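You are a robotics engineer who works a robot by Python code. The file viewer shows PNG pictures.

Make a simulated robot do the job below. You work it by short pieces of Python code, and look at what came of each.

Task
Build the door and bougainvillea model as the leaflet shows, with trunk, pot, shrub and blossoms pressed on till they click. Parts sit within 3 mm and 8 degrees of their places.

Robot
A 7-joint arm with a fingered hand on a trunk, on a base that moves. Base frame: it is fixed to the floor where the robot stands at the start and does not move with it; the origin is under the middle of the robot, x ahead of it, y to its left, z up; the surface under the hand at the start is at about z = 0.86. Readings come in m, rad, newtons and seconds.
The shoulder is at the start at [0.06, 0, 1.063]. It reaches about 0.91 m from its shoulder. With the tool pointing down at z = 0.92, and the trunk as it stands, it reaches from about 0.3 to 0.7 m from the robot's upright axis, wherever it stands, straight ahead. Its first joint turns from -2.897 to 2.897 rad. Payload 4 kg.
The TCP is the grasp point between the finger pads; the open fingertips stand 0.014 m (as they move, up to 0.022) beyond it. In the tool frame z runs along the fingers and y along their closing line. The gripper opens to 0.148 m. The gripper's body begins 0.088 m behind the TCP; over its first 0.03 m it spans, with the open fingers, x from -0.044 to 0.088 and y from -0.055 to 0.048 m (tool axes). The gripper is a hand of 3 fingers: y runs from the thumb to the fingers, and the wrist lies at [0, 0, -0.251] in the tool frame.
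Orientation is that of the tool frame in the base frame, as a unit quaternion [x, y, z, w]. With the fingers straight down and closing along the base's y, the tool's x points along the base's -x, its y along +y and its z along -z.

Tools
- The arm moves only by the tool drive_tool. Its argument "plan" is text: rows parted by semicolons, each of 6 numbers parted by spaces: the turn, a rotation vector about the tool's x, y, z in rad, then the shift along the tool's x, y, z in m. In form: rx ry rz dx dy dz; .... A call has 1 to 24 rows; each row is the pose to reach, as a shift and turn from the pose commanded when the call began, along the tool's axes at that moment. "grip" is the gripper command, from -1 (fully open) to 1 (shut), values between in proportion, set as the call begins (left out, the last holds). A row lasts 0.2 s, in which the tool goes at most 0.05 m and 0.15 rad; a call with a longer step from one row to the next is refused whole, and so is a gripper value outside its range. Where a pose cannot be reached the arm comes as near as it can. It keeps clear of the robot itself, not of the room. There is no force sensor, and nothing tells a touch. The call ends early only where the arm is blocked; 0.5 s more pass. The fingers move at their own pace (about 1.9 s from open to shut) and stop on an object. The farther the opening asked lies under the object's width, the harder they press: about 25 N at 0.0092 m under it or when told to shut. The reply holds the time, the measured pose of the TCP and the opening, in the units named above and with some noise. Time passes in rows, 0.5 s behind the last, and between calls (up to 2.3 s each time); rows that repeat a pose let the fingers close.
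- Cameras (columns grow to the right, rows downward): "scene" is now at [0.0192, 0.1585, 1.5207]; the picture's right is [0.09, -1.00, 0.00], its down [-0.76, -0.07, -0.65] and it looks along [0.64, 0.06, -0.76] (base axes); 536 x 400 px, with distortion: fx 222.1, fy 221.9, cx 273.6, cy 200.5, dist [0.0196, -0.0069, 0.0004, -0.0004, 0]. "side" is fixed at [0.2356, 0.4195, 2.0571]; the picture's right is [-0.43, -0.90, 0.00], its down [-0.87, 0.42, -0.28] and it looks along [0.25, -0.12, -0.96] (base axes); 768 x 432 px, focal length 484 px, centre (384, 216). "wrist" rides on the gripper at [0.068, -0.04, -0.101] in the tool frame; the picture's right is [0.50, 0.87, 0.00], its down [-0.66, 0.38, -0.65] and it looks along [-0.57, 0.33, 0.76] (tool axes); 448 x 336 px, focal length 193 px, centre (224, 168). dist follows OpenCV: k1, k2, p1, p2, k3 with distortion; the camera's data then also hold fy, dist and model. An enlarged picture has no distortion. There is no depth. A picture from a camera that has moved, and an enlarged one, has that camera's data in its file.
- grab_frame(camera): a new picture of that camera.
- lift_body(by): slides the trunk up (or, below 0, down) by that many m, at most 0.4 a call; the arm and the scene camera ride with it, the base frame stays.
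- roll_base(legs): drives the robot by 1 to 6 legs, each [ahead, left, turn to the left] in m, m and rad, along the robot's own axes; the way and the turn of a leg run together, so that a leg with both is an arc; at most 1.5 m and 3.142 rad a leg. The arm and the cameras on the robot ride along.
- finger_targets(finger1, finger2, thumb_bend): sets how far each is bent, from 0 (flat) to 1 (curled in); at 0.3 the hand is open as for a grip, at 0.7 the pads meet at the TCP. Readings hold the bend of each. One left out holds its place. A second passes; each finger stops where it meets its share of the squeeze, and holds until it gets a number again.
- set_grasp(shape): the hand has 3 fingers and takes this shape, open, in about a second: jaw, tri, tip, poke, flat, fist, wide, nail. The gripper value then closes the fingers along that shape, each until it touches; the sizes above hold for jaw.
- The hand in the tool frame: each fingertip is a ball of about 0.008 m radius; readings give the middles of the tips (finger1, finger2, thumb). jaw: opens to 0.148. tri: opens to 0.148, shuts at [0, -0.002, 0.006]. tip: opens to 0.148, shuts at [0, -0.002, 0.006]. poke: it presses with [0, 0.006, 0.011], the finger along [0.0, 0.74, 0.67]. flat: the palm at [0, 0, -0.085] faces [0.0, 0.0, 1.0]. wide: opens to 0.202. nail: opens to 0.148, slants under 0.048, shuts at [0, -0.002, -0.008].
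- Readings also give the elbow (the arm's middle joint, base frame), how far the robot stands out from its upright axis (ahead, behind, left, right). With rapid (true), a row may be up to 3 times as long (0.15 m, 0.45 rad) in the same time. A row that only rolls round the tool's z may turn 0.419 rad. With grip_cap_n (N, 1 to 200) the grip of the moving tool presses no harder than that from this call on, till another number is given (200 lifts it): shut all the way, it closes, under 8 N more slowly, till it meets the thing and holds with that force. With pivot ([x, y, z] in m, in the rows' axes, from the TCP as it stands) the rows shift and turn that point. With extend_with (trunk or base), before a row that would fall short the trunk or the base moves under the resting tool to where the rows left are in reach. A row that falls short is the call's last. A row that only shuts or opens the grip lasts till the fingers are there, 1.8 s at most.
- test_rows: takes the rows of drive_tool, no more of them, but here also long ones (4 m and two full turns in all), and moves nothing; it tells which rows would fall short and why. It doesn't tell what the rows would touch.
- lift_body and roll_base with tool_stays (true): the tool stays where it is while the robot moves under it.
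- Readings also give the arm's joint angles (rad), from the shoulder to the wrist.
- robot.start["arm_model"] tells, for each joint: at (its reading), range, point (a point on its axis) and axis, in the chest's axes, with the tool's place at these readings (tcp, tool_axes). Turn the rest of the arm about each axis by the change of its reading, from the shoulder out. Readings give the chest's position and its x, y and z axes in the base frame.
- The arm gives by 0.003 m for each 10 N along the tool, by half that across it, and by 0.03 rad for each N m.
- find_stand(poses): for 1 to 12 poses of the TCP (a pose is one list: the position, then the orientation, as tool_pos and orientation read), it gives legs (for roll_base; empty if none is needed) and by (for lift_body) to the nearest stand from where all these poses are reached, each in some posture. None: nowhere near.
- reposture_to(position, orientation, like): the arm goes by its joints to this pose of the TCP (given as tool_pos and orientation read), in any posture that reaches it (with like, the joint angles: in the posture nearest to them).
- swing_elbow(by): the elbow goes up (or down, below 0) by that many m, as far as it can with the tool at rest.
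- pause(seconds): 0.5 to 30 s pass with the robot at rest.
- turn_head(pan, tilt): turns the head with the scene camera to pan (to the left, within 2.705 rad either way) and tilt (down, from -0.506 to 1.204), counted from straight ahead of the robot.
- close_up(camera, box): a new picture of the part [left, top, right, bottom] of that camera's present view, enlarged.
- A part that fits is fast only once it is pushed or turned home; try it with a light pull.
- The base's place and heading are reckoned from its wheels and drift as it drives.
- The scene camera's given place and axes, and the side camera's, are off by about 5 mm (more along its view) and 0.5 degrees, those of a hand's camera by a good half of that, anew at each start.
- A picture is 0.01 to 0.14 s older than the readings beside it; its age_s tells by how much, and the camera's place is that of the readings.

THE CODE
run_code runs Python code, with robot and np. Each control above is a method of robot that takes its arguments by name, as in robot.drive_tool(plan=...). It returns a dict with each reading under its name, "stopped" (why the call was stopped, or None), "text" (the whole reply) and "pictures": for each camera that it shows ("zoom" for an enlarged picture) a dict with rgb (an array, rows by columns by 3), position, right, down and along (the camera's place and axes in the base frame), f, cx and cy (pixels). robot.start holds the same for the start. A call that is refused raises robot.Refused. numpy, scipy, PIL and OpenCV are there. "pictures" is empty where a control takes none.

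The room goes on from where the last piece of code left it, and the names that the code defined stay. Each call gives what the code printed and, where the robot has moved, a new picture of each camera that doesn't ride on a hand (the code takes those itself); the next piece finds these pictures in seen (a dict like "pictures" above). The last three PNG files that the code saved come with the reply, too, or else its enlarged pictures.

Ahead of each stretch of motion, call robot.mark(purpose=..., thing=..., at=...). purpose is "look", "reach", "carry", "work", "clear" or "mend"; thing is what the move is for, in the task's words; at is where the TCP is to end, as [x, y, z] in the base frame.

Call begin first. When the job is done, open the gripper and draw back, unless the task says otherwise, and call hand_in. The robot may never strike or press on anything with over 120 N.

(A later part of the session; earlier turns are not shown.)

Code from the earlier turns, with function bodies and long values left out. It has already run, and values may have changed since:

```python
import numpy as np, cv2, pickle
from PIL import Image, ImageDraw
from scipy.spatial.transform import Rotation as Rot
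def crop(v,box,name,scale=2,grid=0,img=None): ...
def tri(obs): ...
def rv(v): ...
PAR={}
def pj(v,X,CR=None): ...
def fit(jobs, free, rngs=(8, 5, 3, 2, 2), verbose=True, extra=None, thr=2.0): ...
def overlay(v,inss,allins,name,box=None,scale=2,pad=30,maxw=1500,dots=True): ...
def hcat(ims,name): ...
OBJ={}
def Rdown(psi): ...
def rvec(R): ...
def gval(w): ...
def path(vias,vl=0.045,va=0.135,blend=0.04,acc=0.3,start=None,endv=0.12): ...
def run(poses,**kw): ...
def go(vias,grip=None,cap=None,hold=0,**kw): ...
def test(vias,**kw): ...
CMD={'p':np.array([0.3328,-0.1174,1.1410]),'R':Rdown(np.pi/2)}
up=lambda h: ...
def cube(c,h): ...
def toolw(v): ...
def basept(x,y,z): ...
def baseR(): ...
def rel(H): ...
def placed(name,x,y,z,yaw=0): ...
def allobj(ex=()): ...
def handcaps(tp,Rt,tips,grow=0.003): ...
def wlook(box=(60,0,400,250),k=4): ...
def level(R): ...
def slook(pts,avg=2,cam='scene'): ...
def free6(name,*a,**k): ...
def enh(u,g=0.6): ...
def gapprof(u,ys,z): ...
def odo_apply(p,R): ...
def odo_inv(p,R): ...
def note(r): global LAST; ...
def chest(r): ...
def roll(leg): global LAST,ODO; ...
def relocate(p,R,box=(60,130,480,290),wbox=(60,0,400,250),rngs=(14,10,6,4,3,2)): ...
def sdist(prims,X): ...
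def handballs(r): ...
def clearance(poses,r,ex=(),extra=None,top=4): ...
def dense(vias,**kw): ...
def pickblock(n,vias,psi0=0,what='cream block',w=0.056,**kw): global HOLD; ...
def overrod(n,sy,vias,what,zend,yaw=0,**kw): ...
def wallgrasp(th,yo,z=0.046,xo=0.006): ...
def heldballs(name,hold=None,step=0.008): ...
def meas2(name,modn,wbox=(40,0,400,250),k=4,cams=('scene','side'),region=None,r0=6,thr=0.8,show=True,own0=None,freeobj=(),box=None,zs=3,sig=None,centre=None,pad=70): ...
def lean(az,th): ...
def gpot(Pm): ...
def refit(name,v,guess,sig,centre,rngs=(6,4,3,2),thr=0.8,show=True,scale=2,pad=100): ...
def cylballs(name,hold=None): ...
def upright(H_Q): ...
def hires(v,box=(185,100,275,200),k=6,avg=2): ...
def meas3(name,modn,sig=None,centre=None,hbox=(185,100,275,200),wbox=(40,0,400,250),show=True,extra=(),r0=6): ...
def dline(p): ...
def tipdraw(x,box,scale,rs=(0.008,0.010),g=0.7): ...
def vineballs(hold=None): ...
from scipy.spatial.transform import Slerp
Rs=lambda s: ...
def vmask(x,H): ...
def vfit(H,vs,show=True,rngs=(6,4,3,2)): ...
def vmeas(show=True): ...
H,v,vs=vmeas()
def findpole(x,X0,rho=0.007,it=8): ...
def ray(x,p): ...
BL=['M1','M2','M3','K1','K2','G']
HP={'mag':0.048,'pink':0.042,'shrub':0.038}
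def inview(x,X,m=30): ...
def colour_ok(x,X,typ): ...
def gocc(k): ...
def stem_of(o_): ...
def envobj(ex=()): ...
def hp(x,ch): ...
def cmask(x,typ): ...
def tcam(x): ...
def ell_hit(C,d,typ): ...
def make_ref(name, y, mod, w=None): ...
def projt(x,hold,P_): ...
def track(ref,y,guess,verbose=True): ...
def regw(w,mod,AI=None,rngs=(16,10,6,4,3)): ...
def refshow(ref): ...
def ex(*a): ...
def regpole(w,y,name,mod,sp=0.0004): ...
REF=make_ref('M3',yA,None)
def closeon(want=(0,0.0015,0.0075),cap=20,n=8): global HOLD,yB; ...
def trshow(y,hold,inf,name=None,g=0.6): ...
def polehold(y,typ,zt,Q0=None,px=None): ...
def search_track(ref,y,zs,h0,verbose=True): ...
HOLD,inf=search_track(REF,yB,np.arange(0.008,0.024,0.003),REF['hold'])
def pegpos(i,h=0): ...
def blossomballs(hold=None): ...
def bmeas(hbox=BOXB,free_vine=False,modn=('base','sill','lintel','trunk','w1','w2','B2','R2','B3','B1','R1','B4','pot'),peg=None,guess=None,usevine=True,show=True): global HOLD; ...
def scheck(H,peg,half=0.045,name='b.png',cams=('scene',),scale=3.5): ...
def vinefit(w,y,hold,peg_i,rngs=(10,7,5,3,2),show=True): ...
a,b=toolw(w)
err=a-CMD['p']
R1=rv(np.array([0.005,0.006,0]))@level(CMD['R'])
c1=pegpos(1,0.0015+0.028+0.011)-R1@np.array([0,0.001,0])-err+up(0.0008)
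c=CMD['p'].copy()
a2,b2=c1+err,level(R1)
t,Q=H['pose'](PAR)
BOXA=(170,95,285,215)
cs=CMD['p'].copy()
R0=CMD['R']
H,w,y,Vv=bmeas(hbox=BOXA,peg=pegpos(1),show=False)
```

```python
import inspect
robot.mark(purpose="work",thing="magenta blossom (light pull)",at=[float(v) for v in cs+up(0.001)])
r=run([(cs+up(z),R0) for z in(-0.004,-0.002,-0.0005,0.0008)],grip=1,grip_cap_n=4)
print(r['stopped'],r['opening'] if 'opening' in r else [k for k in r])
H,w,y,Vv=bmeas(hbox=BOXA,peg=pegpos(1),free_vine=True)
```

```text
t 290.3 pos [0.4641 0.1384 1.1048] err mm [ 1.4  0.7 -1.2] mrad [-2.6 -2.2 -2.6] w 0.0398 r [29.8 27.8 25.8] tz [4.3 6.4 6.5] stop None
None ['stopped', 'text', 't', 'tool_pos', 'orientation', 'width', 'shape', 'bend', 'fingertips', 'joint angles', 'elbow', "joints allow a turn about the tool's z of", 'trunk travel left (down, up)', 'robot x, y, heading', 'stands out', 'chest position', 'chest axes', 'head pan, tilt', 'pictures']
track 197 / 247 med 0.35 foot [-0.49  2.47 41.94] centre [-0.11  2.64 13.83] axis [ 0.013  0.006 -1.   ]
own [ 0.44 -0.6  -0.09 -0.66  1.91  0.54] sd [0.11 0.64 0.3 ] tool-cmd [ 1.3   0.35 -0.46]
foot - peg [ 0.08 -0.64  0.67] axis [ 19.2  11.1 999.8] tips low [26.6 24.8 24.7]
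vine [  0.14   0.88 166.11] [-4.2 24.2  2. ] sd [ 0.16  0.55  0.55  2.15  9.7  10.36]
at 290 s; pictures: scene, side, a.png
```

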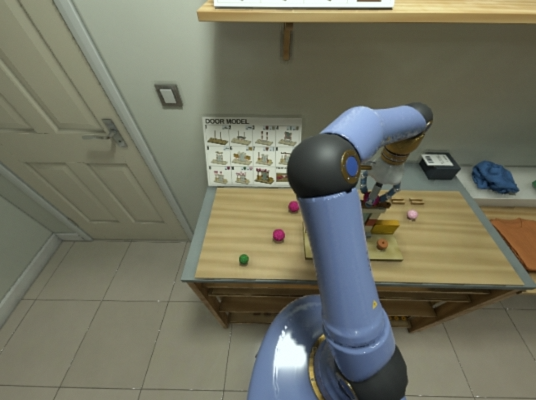

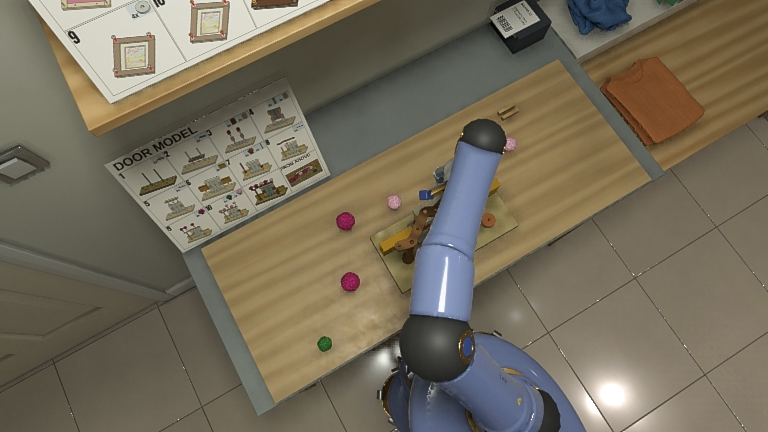

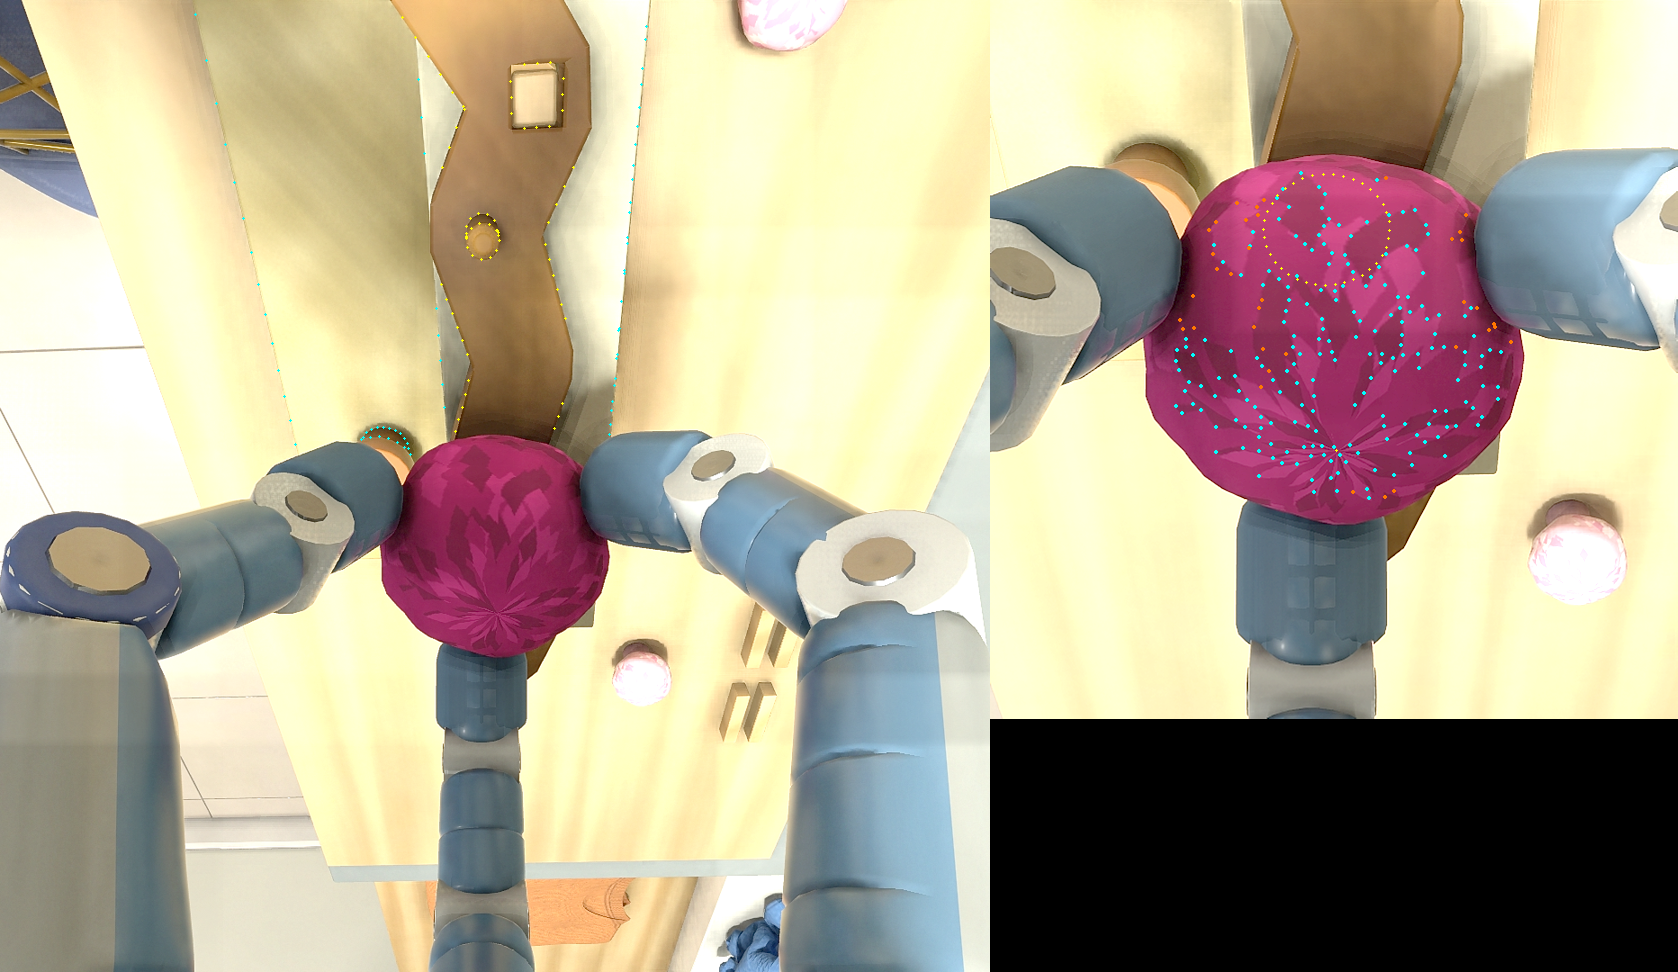

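```python
print(*rel(OBJ['vine']))
Vv,pg_=vinefit(w,y,HOLD,1)
u_=slook(cube(pegpos(1)+up(0.0),0.05),cam='scene',avg=4)
im=crop(dict(u_,rgb=enh(u_,0.7)),[0,0,u_['rgb'].shape[1],u_['rgb'].shape[0]],None,3.5);im.save('b.png')
```

```text
[  0.2   0.1 165. ] [0. 0. 0.]
W185/vine 54/69 med0.43
vine [  0.3    0.76 165.7 ] [-1.1  1.   0. ] foot - peg [-0.03 -1.31 -0.06]
at 290 s; pictures: a.png, b.png
```

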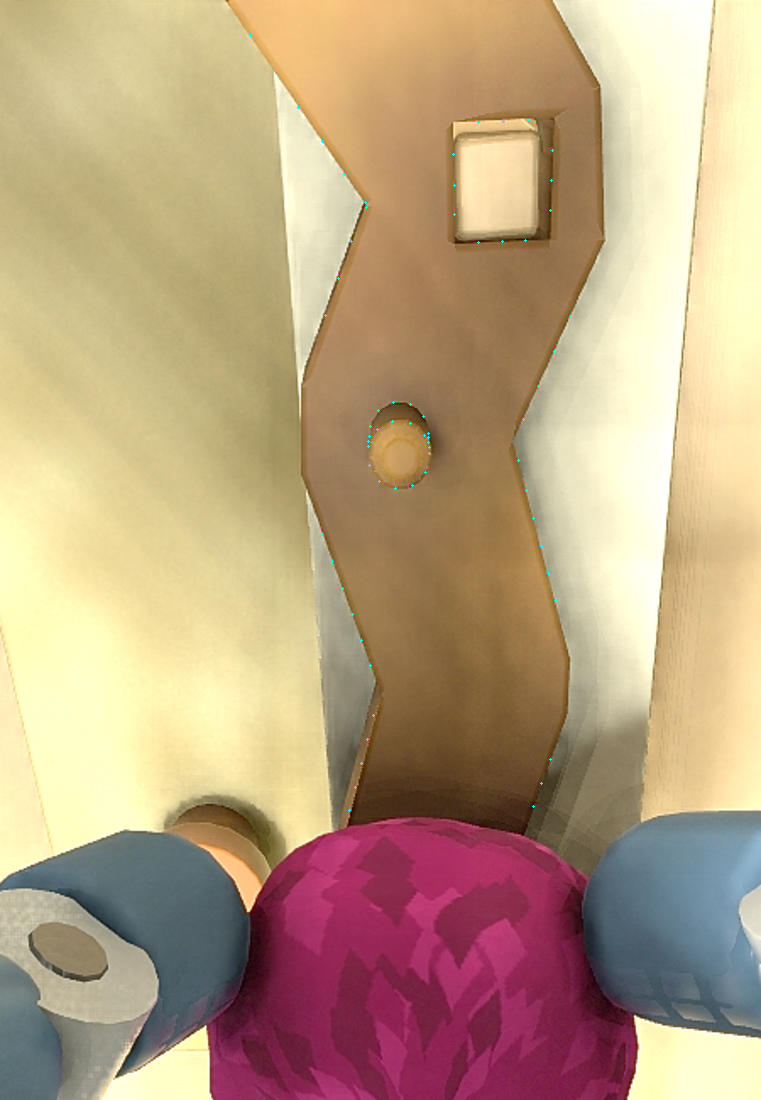

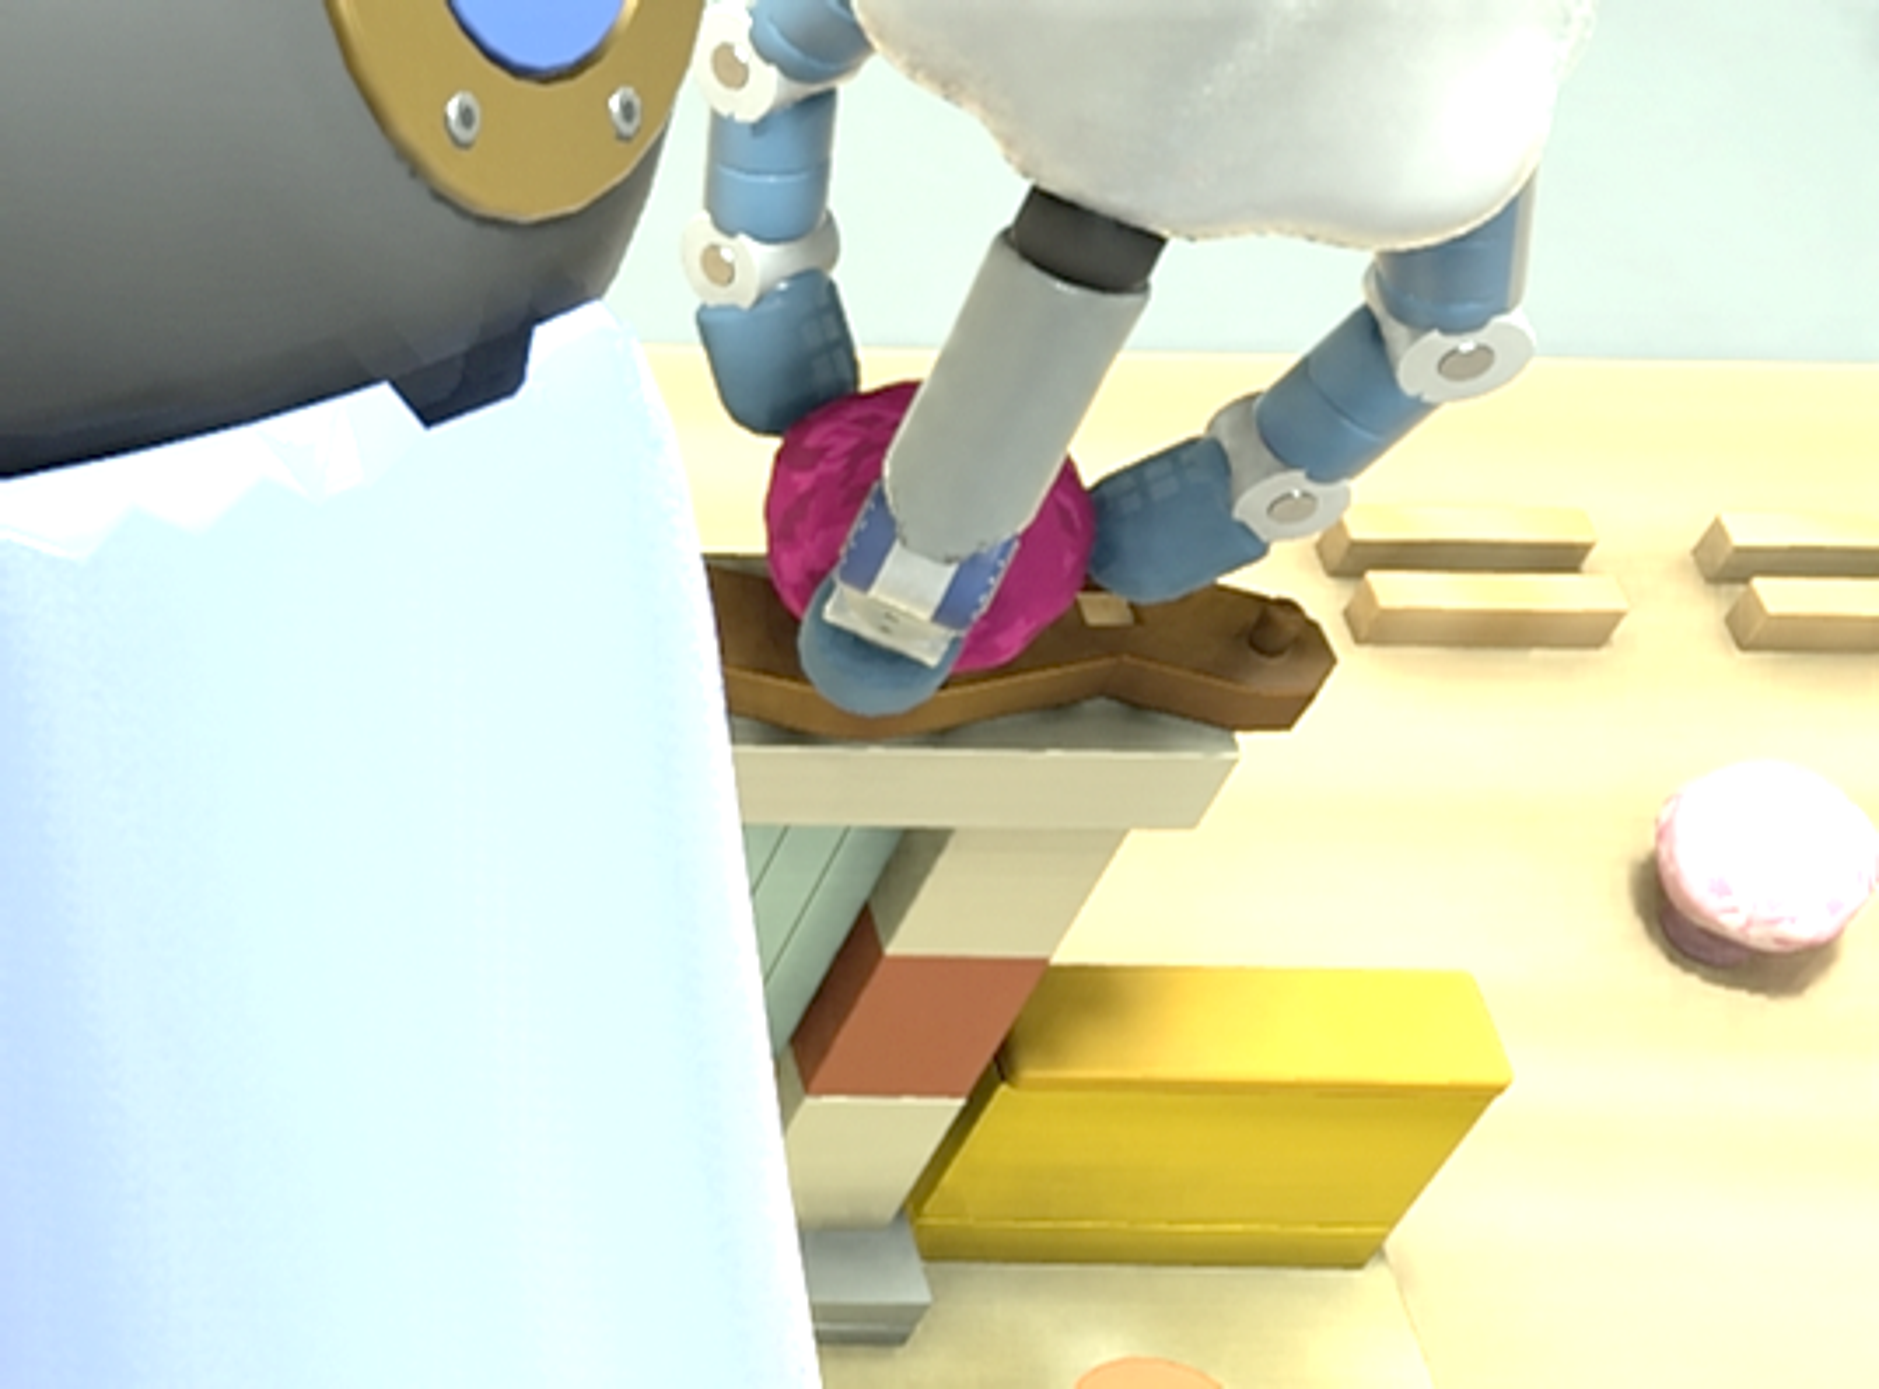

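```python
def hvine(w_=None,tag='h',extra_caps=()):
    u_=slook(cube(basept(-0.01,-0.045,0.14),(0.04,0.07,0.05)),cam='scene',avg=4)
    a,b=toolw(w_) if w_ else (CMD['p'],CMD['R'])
    caps=handcaps(a,b,(w_ or w)['tips'],0.004)[0]
    r_,rz,zc=PAR['d_'+REF['typ']];cc=a+b@(HOLD[0]+HOLD[1]@up(zc));caps=caps+[(cc,cc+up(1e-4),r_+0.002)]+list(extra_caps)
    u_['caps']=caps;AI=allobj(list(BL)+['vine','vinesolid'])
    fit([(u_,[OBJ[n] for n in('lintel','B2','R2','B4','B1','R1','B3','w1','w2')],AI+[OBJ['vinesolid']])],[u_['own']],rngs=(10,6,4,3,2),thr=0.6)
    overlay(dict(u_,rgb=enh(u_,0.7)),[OBJ[n] for n in('lintel','B2','R2','B4','B1','R1','B3','w1','w2','vine')],AI+[OBJ['vine']],'b.png',scale=2.5,maxw=1800)
    return u_
u_=hvine(w)
```

```text
SC188/lintel 39/89 med0.47; SC188/R2 8/47 med0.70; SC188/B4 36/37 med0.22; SC188/B1 46/54 med0.26; SC188/R1 53/54 med0.08; SC188/B3 5/41 med0.91; SC188/w2 149/154 med0.23
at 290 s; pictures: b.png
```

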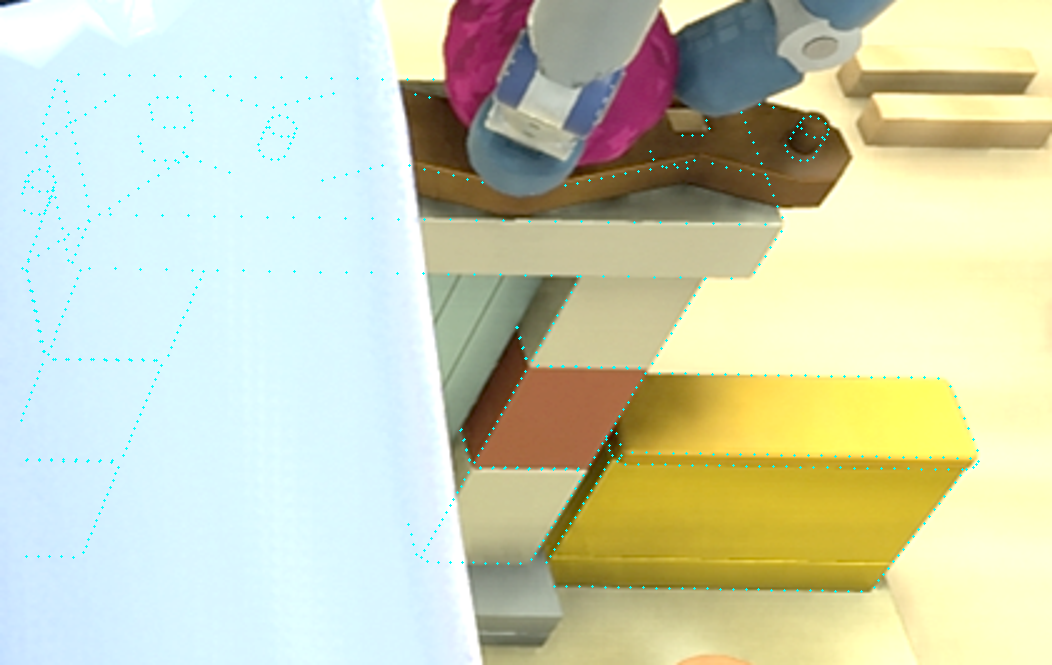

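```python
placed('M3',-0.0098,-0.016,0.175)
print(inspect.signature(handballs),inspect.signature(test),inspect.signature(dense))
print(PAR['d_mag'],PAR['d_pink'],PAR['d_shrub'],PAR['table'])
psiB=PAR['p_base'][2]
R1=Rdown(psiB+np.radians(-32))
print(np.round(rvec(R1@R0.T),4))
tM=OBJ['M1']['pose'](PAR)[0]
gp=tM+up(0.028+0.0115)-R1@np.array([0,0.0015,0])+np.array([-0.0015,0,0.001])
c0=cs+up(-0.002)
vias=[(c0+up(0.04),R0),(np.array([0.515,0.235,1.135]),R1),(gp+up(0.10),R1),(gp,R1)]
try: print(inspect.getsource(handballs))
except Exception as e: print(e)
print(gp, r['fingertips'], r['joint angles'])
```

```text
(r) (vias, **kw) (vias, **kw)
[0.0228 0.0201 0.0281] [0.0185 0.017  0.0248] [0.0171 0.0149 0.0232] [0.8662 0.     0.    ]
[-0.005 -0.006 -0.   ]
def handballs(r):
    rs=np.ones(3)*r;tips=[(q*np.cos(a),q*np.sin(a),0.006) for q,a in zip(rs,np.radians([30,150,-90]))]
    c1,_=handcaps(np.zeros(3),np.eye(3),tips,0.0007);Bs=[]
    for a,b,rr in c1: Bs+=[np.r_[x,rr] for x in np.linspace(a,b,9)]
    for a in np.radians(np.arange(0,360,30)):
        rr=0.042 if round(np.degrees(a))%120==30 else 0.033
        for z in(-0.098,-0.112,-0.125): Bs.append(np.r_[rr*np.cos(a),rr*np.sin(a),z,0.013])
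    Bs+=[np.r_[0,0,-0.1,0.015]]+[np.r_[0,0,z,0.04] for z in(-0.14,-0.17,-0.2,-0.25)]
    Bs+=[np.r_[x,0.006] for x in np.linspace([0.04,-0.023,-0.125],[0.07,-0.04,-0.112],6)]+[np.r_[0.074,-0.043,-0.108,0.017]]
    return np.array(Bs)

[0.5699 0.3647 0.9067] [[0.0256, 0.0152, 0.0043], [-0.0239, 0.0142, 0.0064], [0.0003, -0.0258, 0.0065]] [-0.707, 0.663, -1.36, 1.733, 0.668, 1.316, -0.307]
at 290 s; pictures: none, as the robot has not moved
```

```python
BL=list(BL);print(BL)
D=dense(vias);clearance(D,0.043,ex=('vinesolid',));test(vias)
D=path(vias,start=(c0,R0));print(len(D))
print(gval(0.07))
```

```text
['M1', 'M2', 'M3', 'K1', 'K2', 'G']
clearance mm: [(6.6, 'M1', 52), (9.7, 'M3', 0), (31.1, 'vine', 0), (36.8, 'base', 0)]
every row is in reach
fingertips at the last pose, as now bent (base frame): [[0.602, 0.376, 0.901], [0.577, 0.333, 0.9], [0.553, 0.373, 0.899]]
13
0.054054054054053946
at 290 s; pictures: scene, side
```

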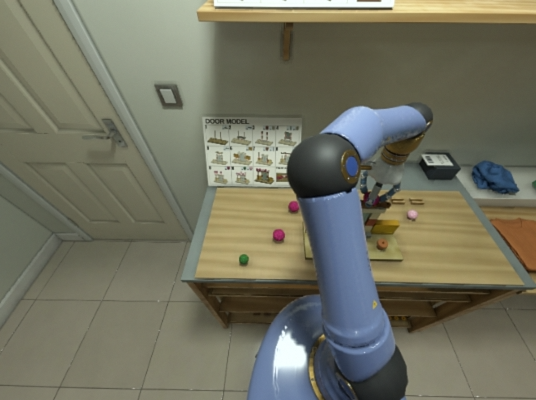

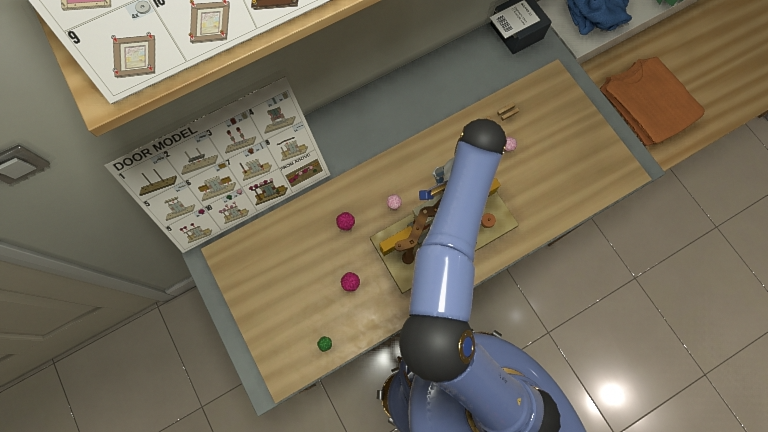

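```python
r=run([(cs+up(-0.0015),R0),(cs+up(-0.003),R0)],grip=1,grip_cap_n=4)
c0=cs+up(-0.003)
robot.mark(purpose="clear",thing="magenta blossom",at=[float(v) for v in c0+up(0.04)])
r=run([(c0,R0)]+path([(c0+up(0.04),R0)]),grip=gval(0.074),grip_cap_n=30)
w_a=wlook((40,0,400,270),4);Image.fromarray(enh(w_a,0.7)).save('a.png')
u_=hvine(w_a)
```

```text
t 291.1 pos [0.4627 0.1387 1.1031] err mm [-0.   0.9  0.9] mrad [-4.3 -3.2 -2.6] w 0.0403 r [28.5 27.  25.8] tz [4.3 5.4 6.5] stop None
t 293.4 pos [0.4639 0.1397 1.1419] err mm [ 1.2  2.  -0.3] mrad [-7.1 -2.6 -4.3] w 0.0742 r [44.4 44.7 44.9] tz [6.1 6.6 6.1] stop None
SC190/lintel 48/95 med0.51; SC190/B2 4/29 med0.64; SC190/R2 18/57 med0.63; SC190/B4 36/37 med0.25; SC190/B1 31/54 med0.23; SC190/R1 44/54 med0.18; SC190/B3 10/40 med0.75; SC190/w2 147/154 med0.26
at 293 s; pictures: scene, side, a.png, b.png
```

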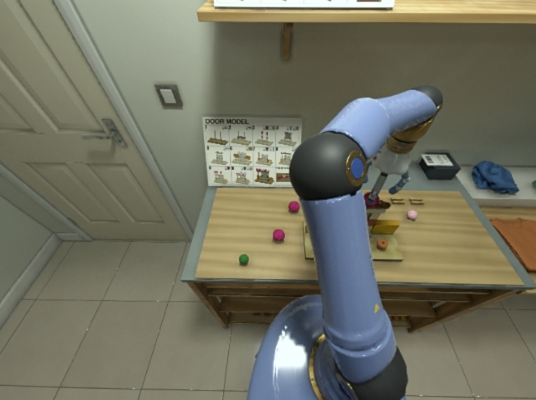

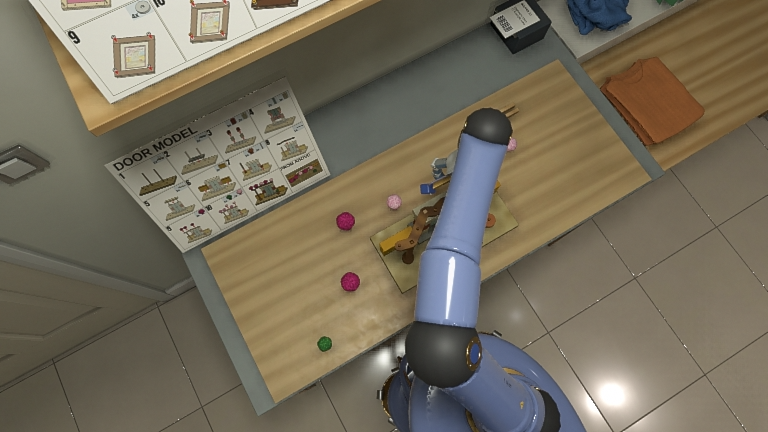

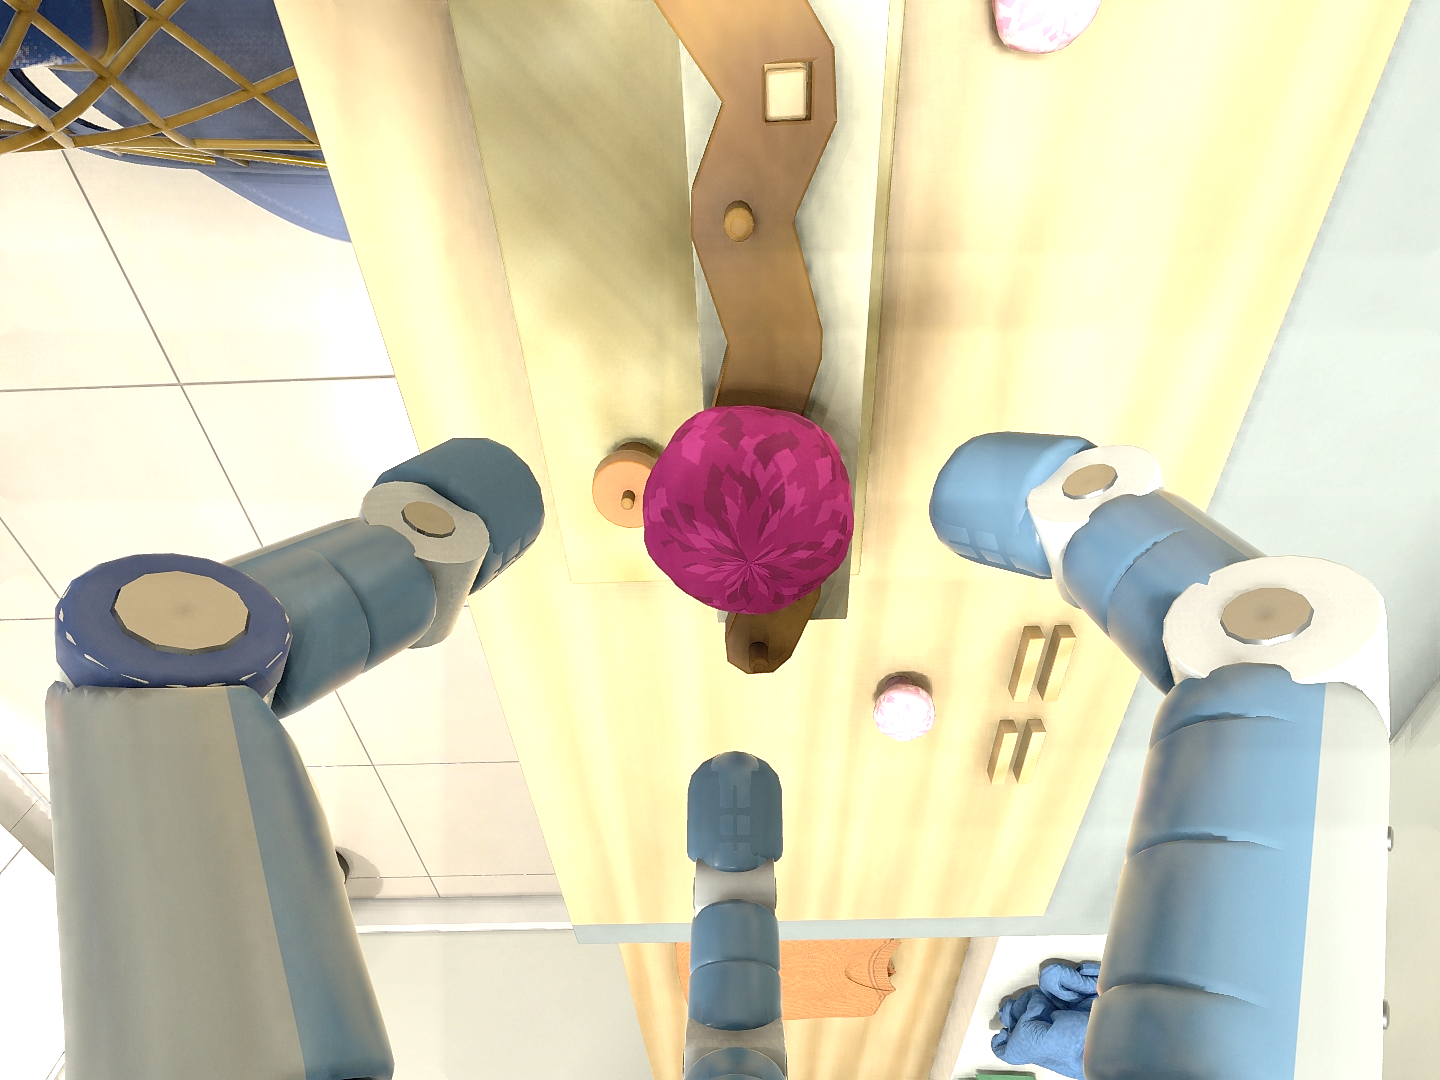

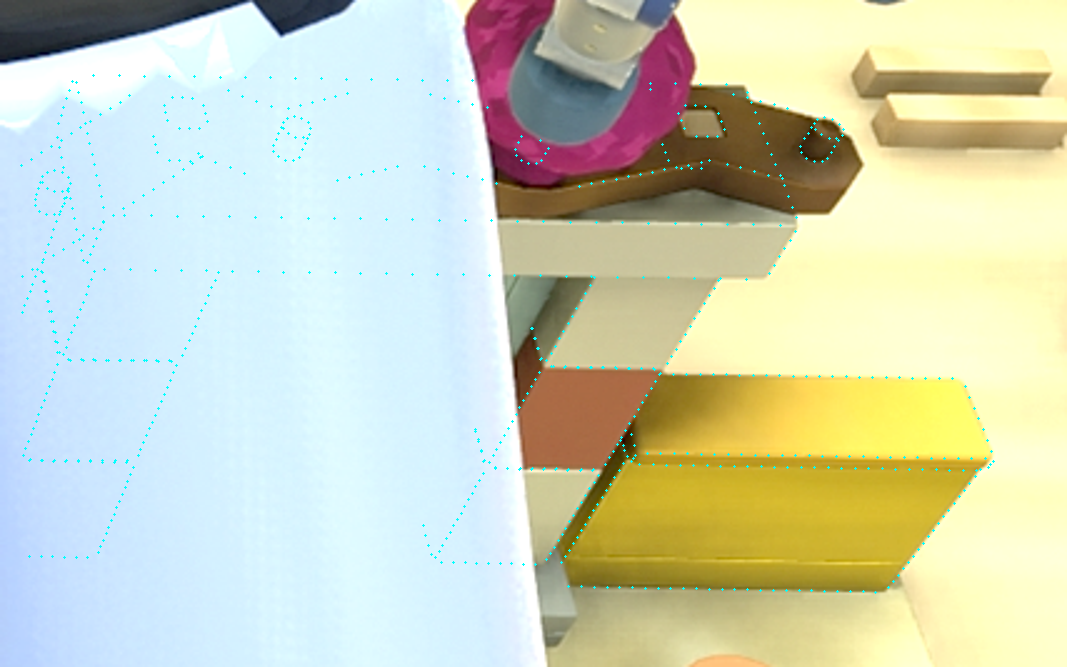

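```python
robot.mark(purpose="reach",thing="magenta blossom",at=[float(v) for v in gp])
vias=[(np.array([0.52,0.245,1.135]),R1),(gp+up(0.11),R1),(gp,R1)]
clearance(dense(vias),0.045,ex=('vinesolid',))
r=go(vias)
w=wlook((40,0,400,260),k=4); yA=hires(w,BOXA,avg=3)
hcat([Image.fromarray(enh(w,0.7)).resize((1080,780)),Image.fromarray(enh(yA,0.7))],'a.png')
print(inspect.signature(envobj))
```

```text
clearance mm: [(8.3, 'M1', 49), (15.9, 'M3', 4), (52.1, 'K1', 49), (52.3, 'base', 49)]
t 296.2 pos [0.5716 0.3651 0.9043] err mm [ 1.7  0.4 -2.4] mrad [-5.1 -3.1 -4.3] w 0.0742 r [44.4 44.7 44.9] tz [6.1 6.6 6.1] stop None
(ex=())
at 296 s; pictures: scene, side, a.png
```

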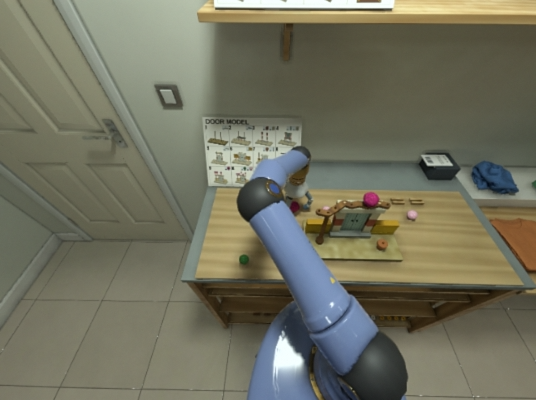

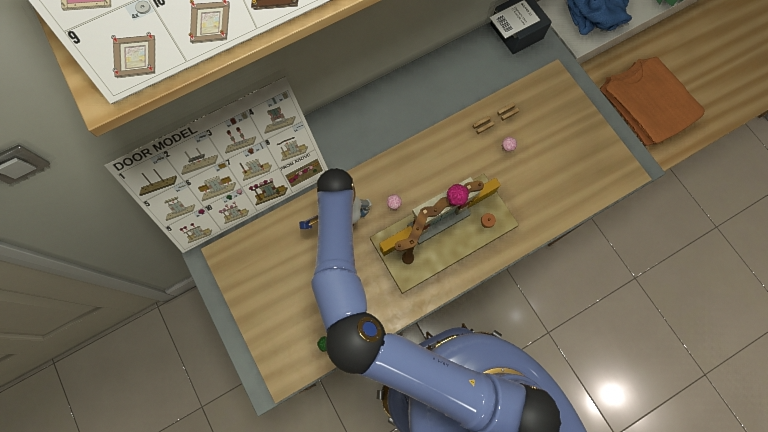

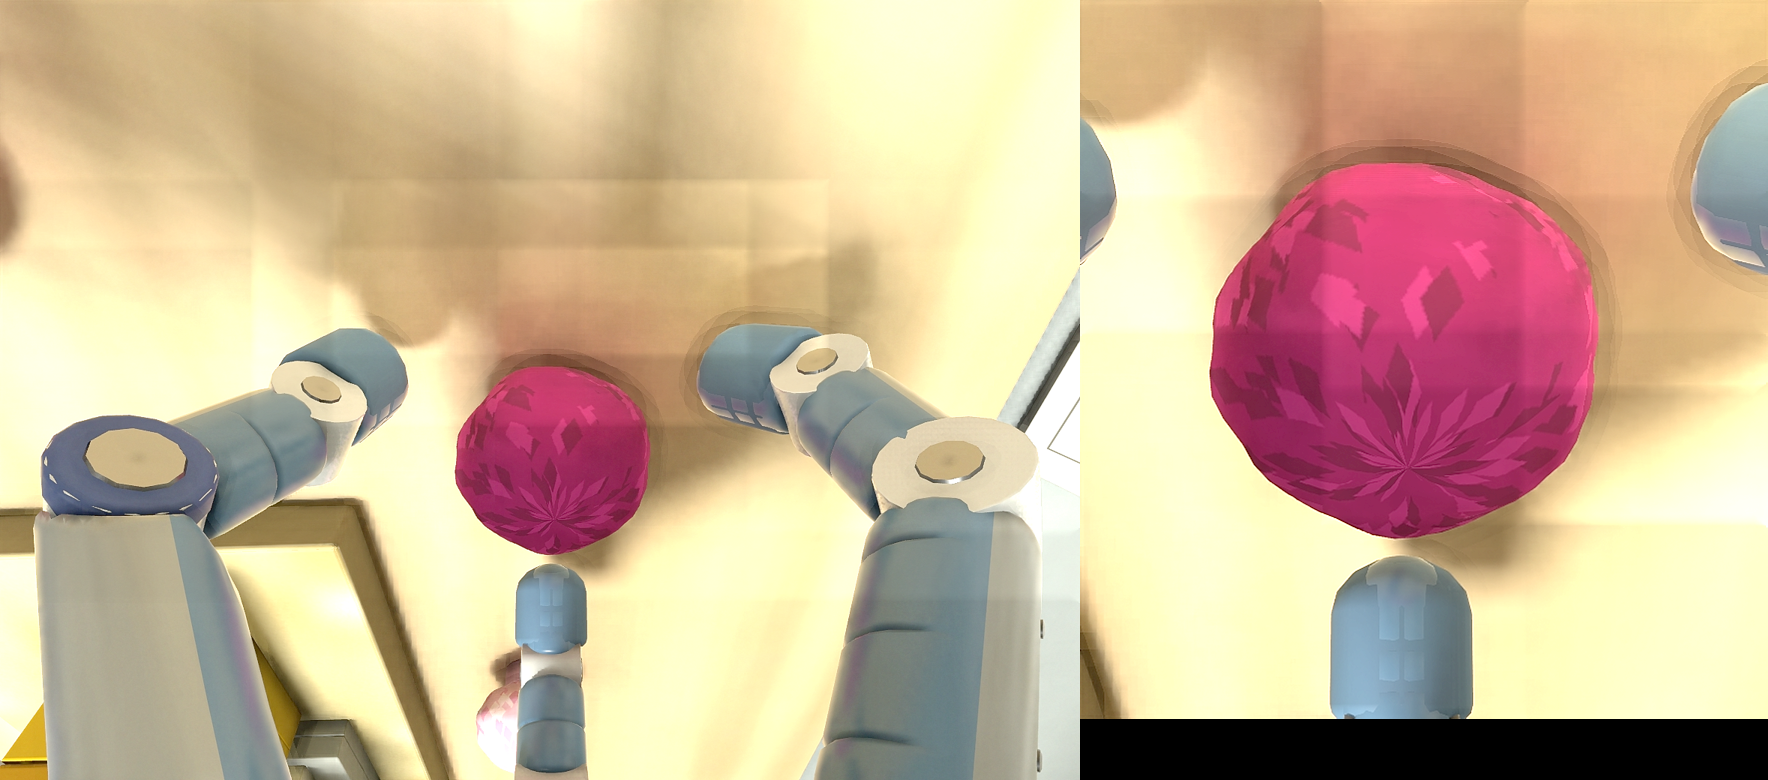

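```python
regpole(w,yA,'M1',envobj()); REF=make_ref('M1',yA,None); HOLD=REF['hold']
print(np.round(HOLD[0]*1e3,2),np.round((HOLD[0]+HOLD[1]@up(0.0281))*1e3,2),len(REF['P']))
u_=slook(cube(basept(-0.02,0.02,0.12),(0.07,0.17,0.12)),avg=3)
fit([(u_,envobj(['vine']),allobj())],[u_['own']],rngs=(4,3,2))
overlay(dict(u_,rgb=enh(u_,0.8)),envobj()+[OBJ['M3']],allobj(),'b.png',scale=2,maxw=1800)
X=OBJ['M3']['pose'](PAR)[0]+up(HP['mag']);p,sc,s=findpole(u_,X);C,d=ray(u_,p);e=(X-C)-((X-C)@d)*d;print('M3 pole off',np.round(-e*1e3,2),sc)
```

```text
pole only [ 1.13 -0.08 -0.03  0.01  0.04  0.  ] prior [ 0.24  0.2  -0.16]
W191/base 35/41 med0.50; W191/sill 22/27 med0.45; W191/B2 4/6 med0.97; W191/w1 10/19 med1.00
with edges [ 1.31 -1.15 -0.18 -0.25 -0.18  0.7 ] [0.17 0.3  0.3  1.35 1.63 1.04]
tool-cmd [ 2.56 -1.13 -2.25]
pole score 0.1 off [-0.   -0.81  0.  ]
[ 0.02  0.27 38.25] [-0.14  0.37 10.15] 225
SC193/base 18/30 med0.81; SC193/sill 109/110 med0.13; SC193/lintel 89/92 med0.32; SC193/B1 54/54 med0.22; SC193/R1 53/54 med0.13; SC193/B2 69/69 med0.29; SC193/R2 73/73 med0.12; SC193/B3 39/40 med0.22; SC193/B4 36/37 med0.24; SC193/d1 21/21 med0.33; SC193/d2 42/42 med0.34; SC193/w1 123/143 med0.34; SC193/w2 143/154 med0.26; SC193/trunk 70/72 med0.24; SC193/pot 81/86 med0.17
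M3 pole off [0.99 0.21 0.82] 0.32148015399926744
at 296 s; pictures: b.png
```

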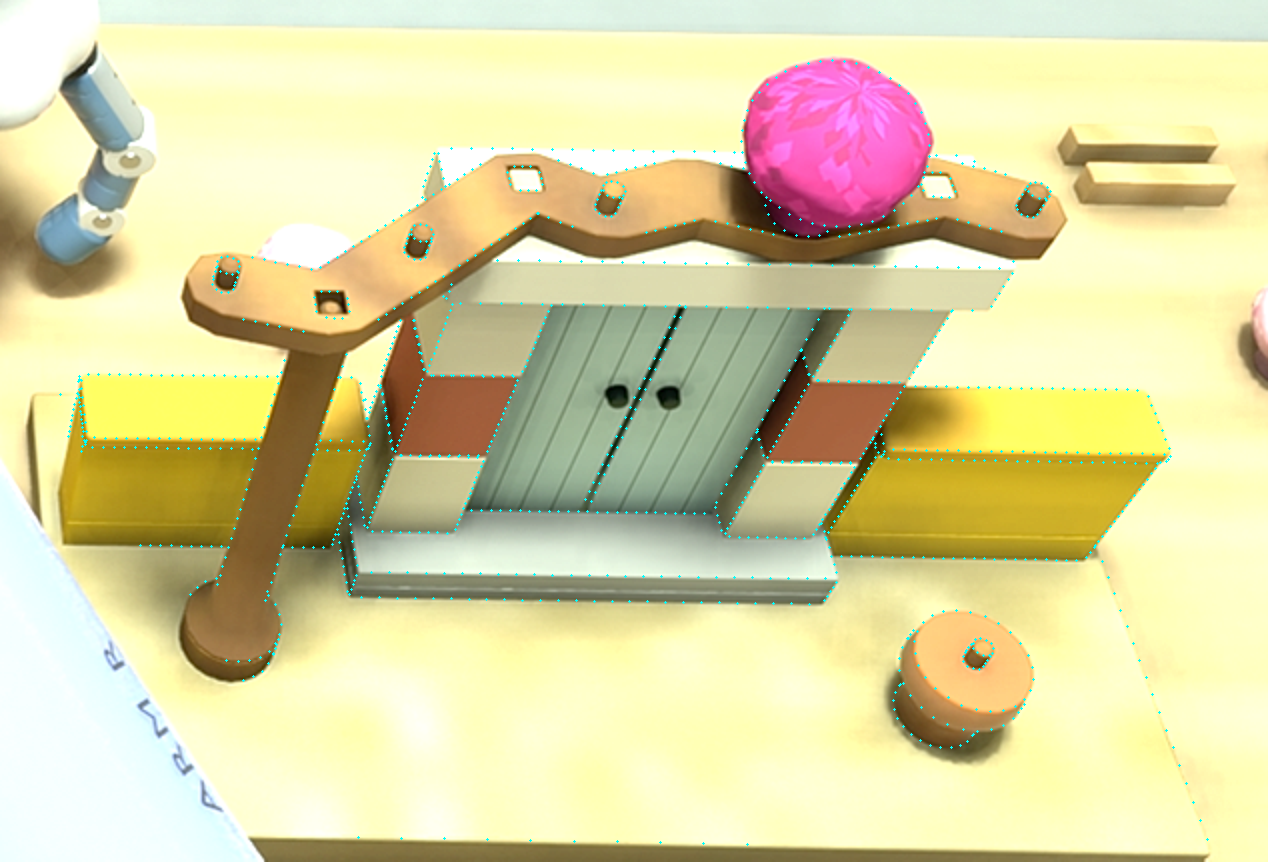

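```python
def footview(name,peg,ug,cam='scene',half=0.032,nm='b.png',scale=6,avg=6,g=0.55):
    v=slook(cube(peg+up(0.022),half),cam=cam,avg=avg);PAR[v['own']][:]=PAR[ug['own']]
    im=crop(dict(v,rgb=enh(v,g)),[0,0,v['rgb'].shape[1],v['rgb'].shape[0]],None,scale);raw=im.copy();d=ImageDraw.Draw(im);a=np.linspace(0,2*np.pi,30)
    X=np.r_[np.c_[0.009*np.cos(a),0.009*np.sin(a),0*a],[[0,0,HP[OBJ[name]['type']]]]]+peg
    for x_,y_ in (pj(v,X)+.5)*scale-.5: d.ellipse([x_-1,y_-1,x_+1,y_+1],fill=(0,255,255))
    hcat([raw,im],nm);return v
v=footview('M3',pegpos(1),u_,scale=4)
us=slook(cube(basept(-0.02,0.02,0.12),(0.07,0.17,0.12)),cam='side',avg=3)
fit([(us,envobj(['vine']),allobj())],[us['own']],rngs=(4,3,2))
vs=slook(cube(pegpos(1)+up(0.03),0.035),cam='side',avg=6);PAR[vs['own']][:]=PAR[us['own']]
X=pegpos(1)+up(HP['mag']);rays=[]
for q in (v,vs):
    p,sc,s=findpole(q,X);C,d=ray(q,p);e=(X-C)-((X-C)@d)*d;print('M3 pole off',np.round(-e*1e3,2),sc,d);rays.append((C,d))
fit([(w_a,[OBJ[n] for n in('base','sill','lintel','pot','vine')],allobj())],[w_a['own']],rngs=(8,5,3,2))
p,sc,s=findpole(w_a,X);C,d=ray(w_a,p);e=(X-C)-((X-C)@d)*d;print('M3 pole off',np.round(-e*1e3,2),sc,d);rays.append((C,d))
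def tri(rays):
    A=sum(np.eye(3)-np.outer(d,d) for C,d in rays);b=sum((np.eye(3)-np.outer(d,d))@C for C,d in rays);return np.linalg.solve(A,b)
print(np.round(baseR().T@(tri(rays)-pegpos(1))*1e3,2),np.round(baseR().T@(tri([rays[0],rays[2]])-pegpos(1))*1e3,2))
```

```text
Traceback (most recent call last):
  File "code175", line 9, in <module>
    fit([(us,envobj(['vine']),allobj())],[us['own']],rngs=(4,3,2))
                                          ~~^^^^^^^
KeyError: 'own'
at 296 s; pictures: none, as the robot has not moved
```

```python
vs=slook(cube(pegpos(1)+up(0.03),0.035),cam='side',avg=6)
X=pegpos(1)+up(HP['mag']);rays=[]
for q in (v,vs):
    p,sc,s=findpole(q,X);C,d=ray(q,p);e=(X-C)-((X-C)@d)*d;print('M3 pole off',np.round(-e*1e3,2),sc,d);rays.append((C,d))
fit([(w_a,[OBJ[n] for n in('base','sill','lintel','pot','vine')],allobj())],[w_a['own']],rngs=(8,5,3,2))
p,sc,s=findpole(w_a,X);C,d=ray(w_a,p);e=(X-C)-((X-C)@d)*d;print('M3 pole off',np.round(-e*1e3,2),sc,d);rays.append((C,d))
def tri3(rays):
    A=sum(np.eye(3)-np.outer(d,d) for C,d in rays);b=sum((np.eye(3)-np.outer(d,d))@C for C,d in rays);return np.linalg.solve(A,b)
print(np.round(baseR().T@(tri3(rays)-pegpos(1))*1e3,2),np.round(baseR().T@(tri3([rays[0],rays[2]])-pegpos(1))*1e3,2))
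v=footview('M3',pegpos(1),u_,scale=4)
overlay(dict(us,rgb=enh(us,0.8)),envobj()+[OBJ['M3']],allobj(),'a.png',scale=2,maxw=1800)
```

```text
M3 pole off [0.97 0.53 0.64] 0.3046215362335816 [ 0.6418 -0.3507 -0.682 ]
M3 pole off [ 0.17  0.19 -0.02] 0.1881238610084388 [ 0.224  -0.2799 -0.9335]
W189/base 32/45 med0.38; W189/lintel 43/44 med0.28; W189/pot 61/61 med0.11; W189/vine 91/104 med0.35
M3 pole off [ 0.28 -0.43  0.28] 0.14662512496238633 [ 0.0353 -0.5375 -0.8425]
[ 0.07  0.76 49.71] [ 0.24  0.74 49.65]
at 296 s; pictures: a.png
```

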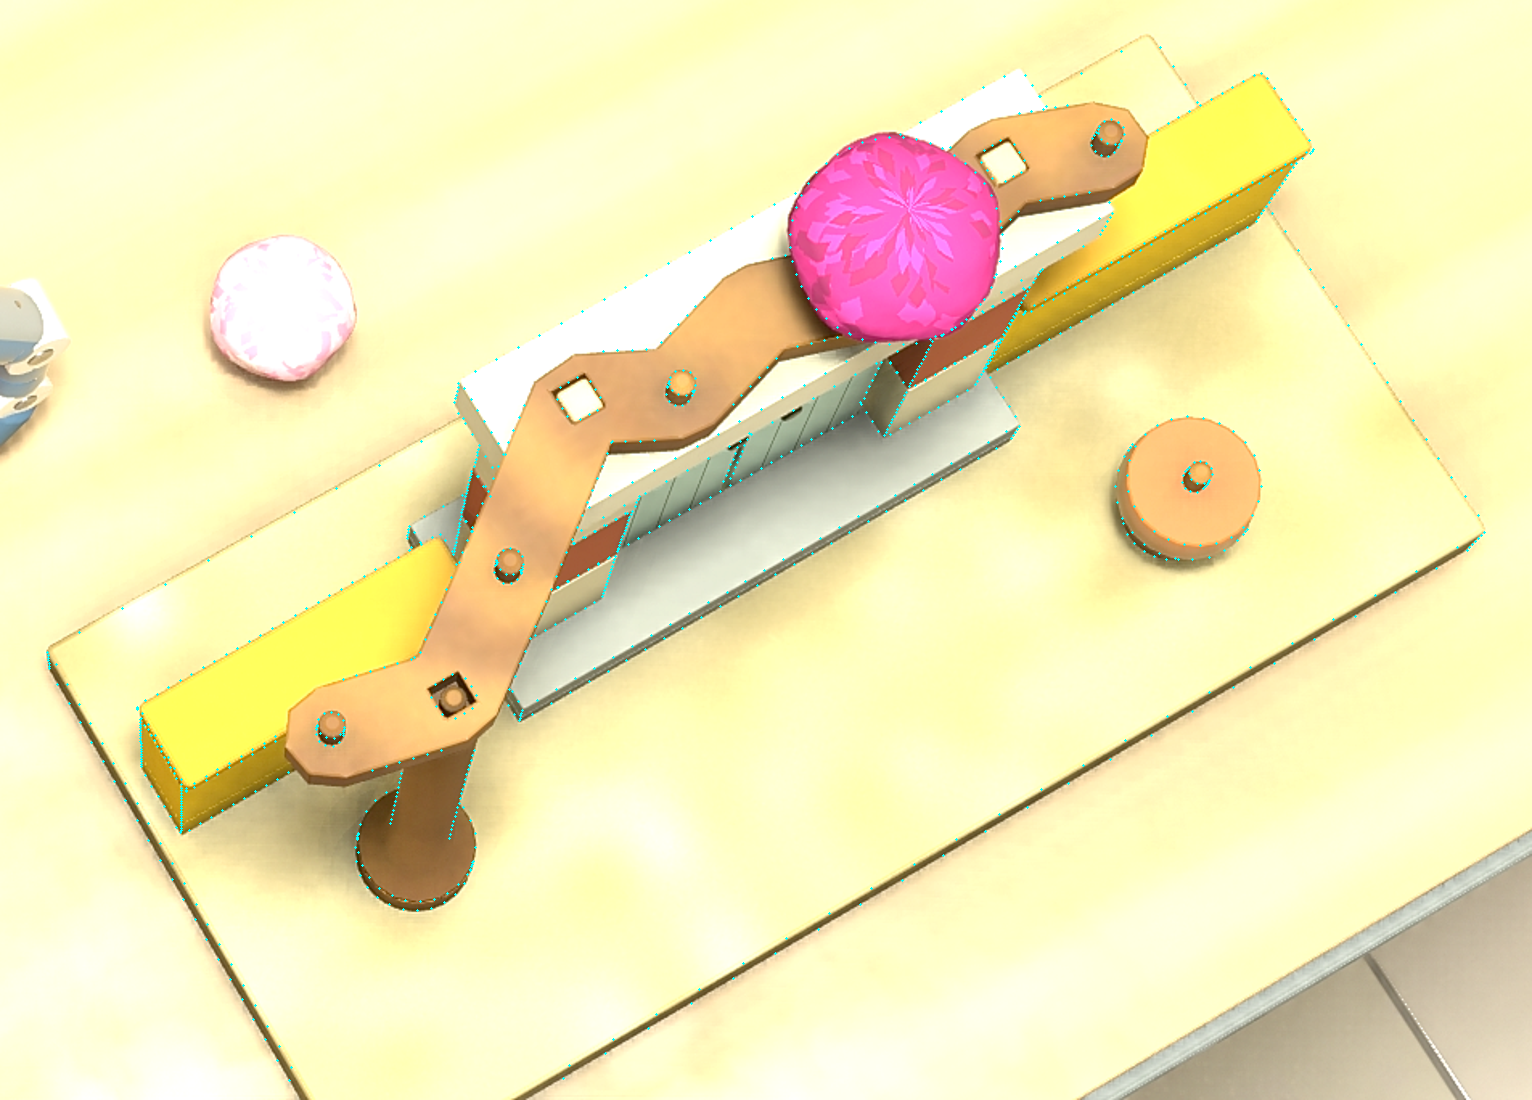

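```python
v=footview('M3',pegpos(1),u_,scale=4,nm='c.png',g=0.5,avg=8)
print(Image.open('c.png').size)
```

```text
(4296, 1588)
at 296 s; pictures: none, as the robot has not moved
```

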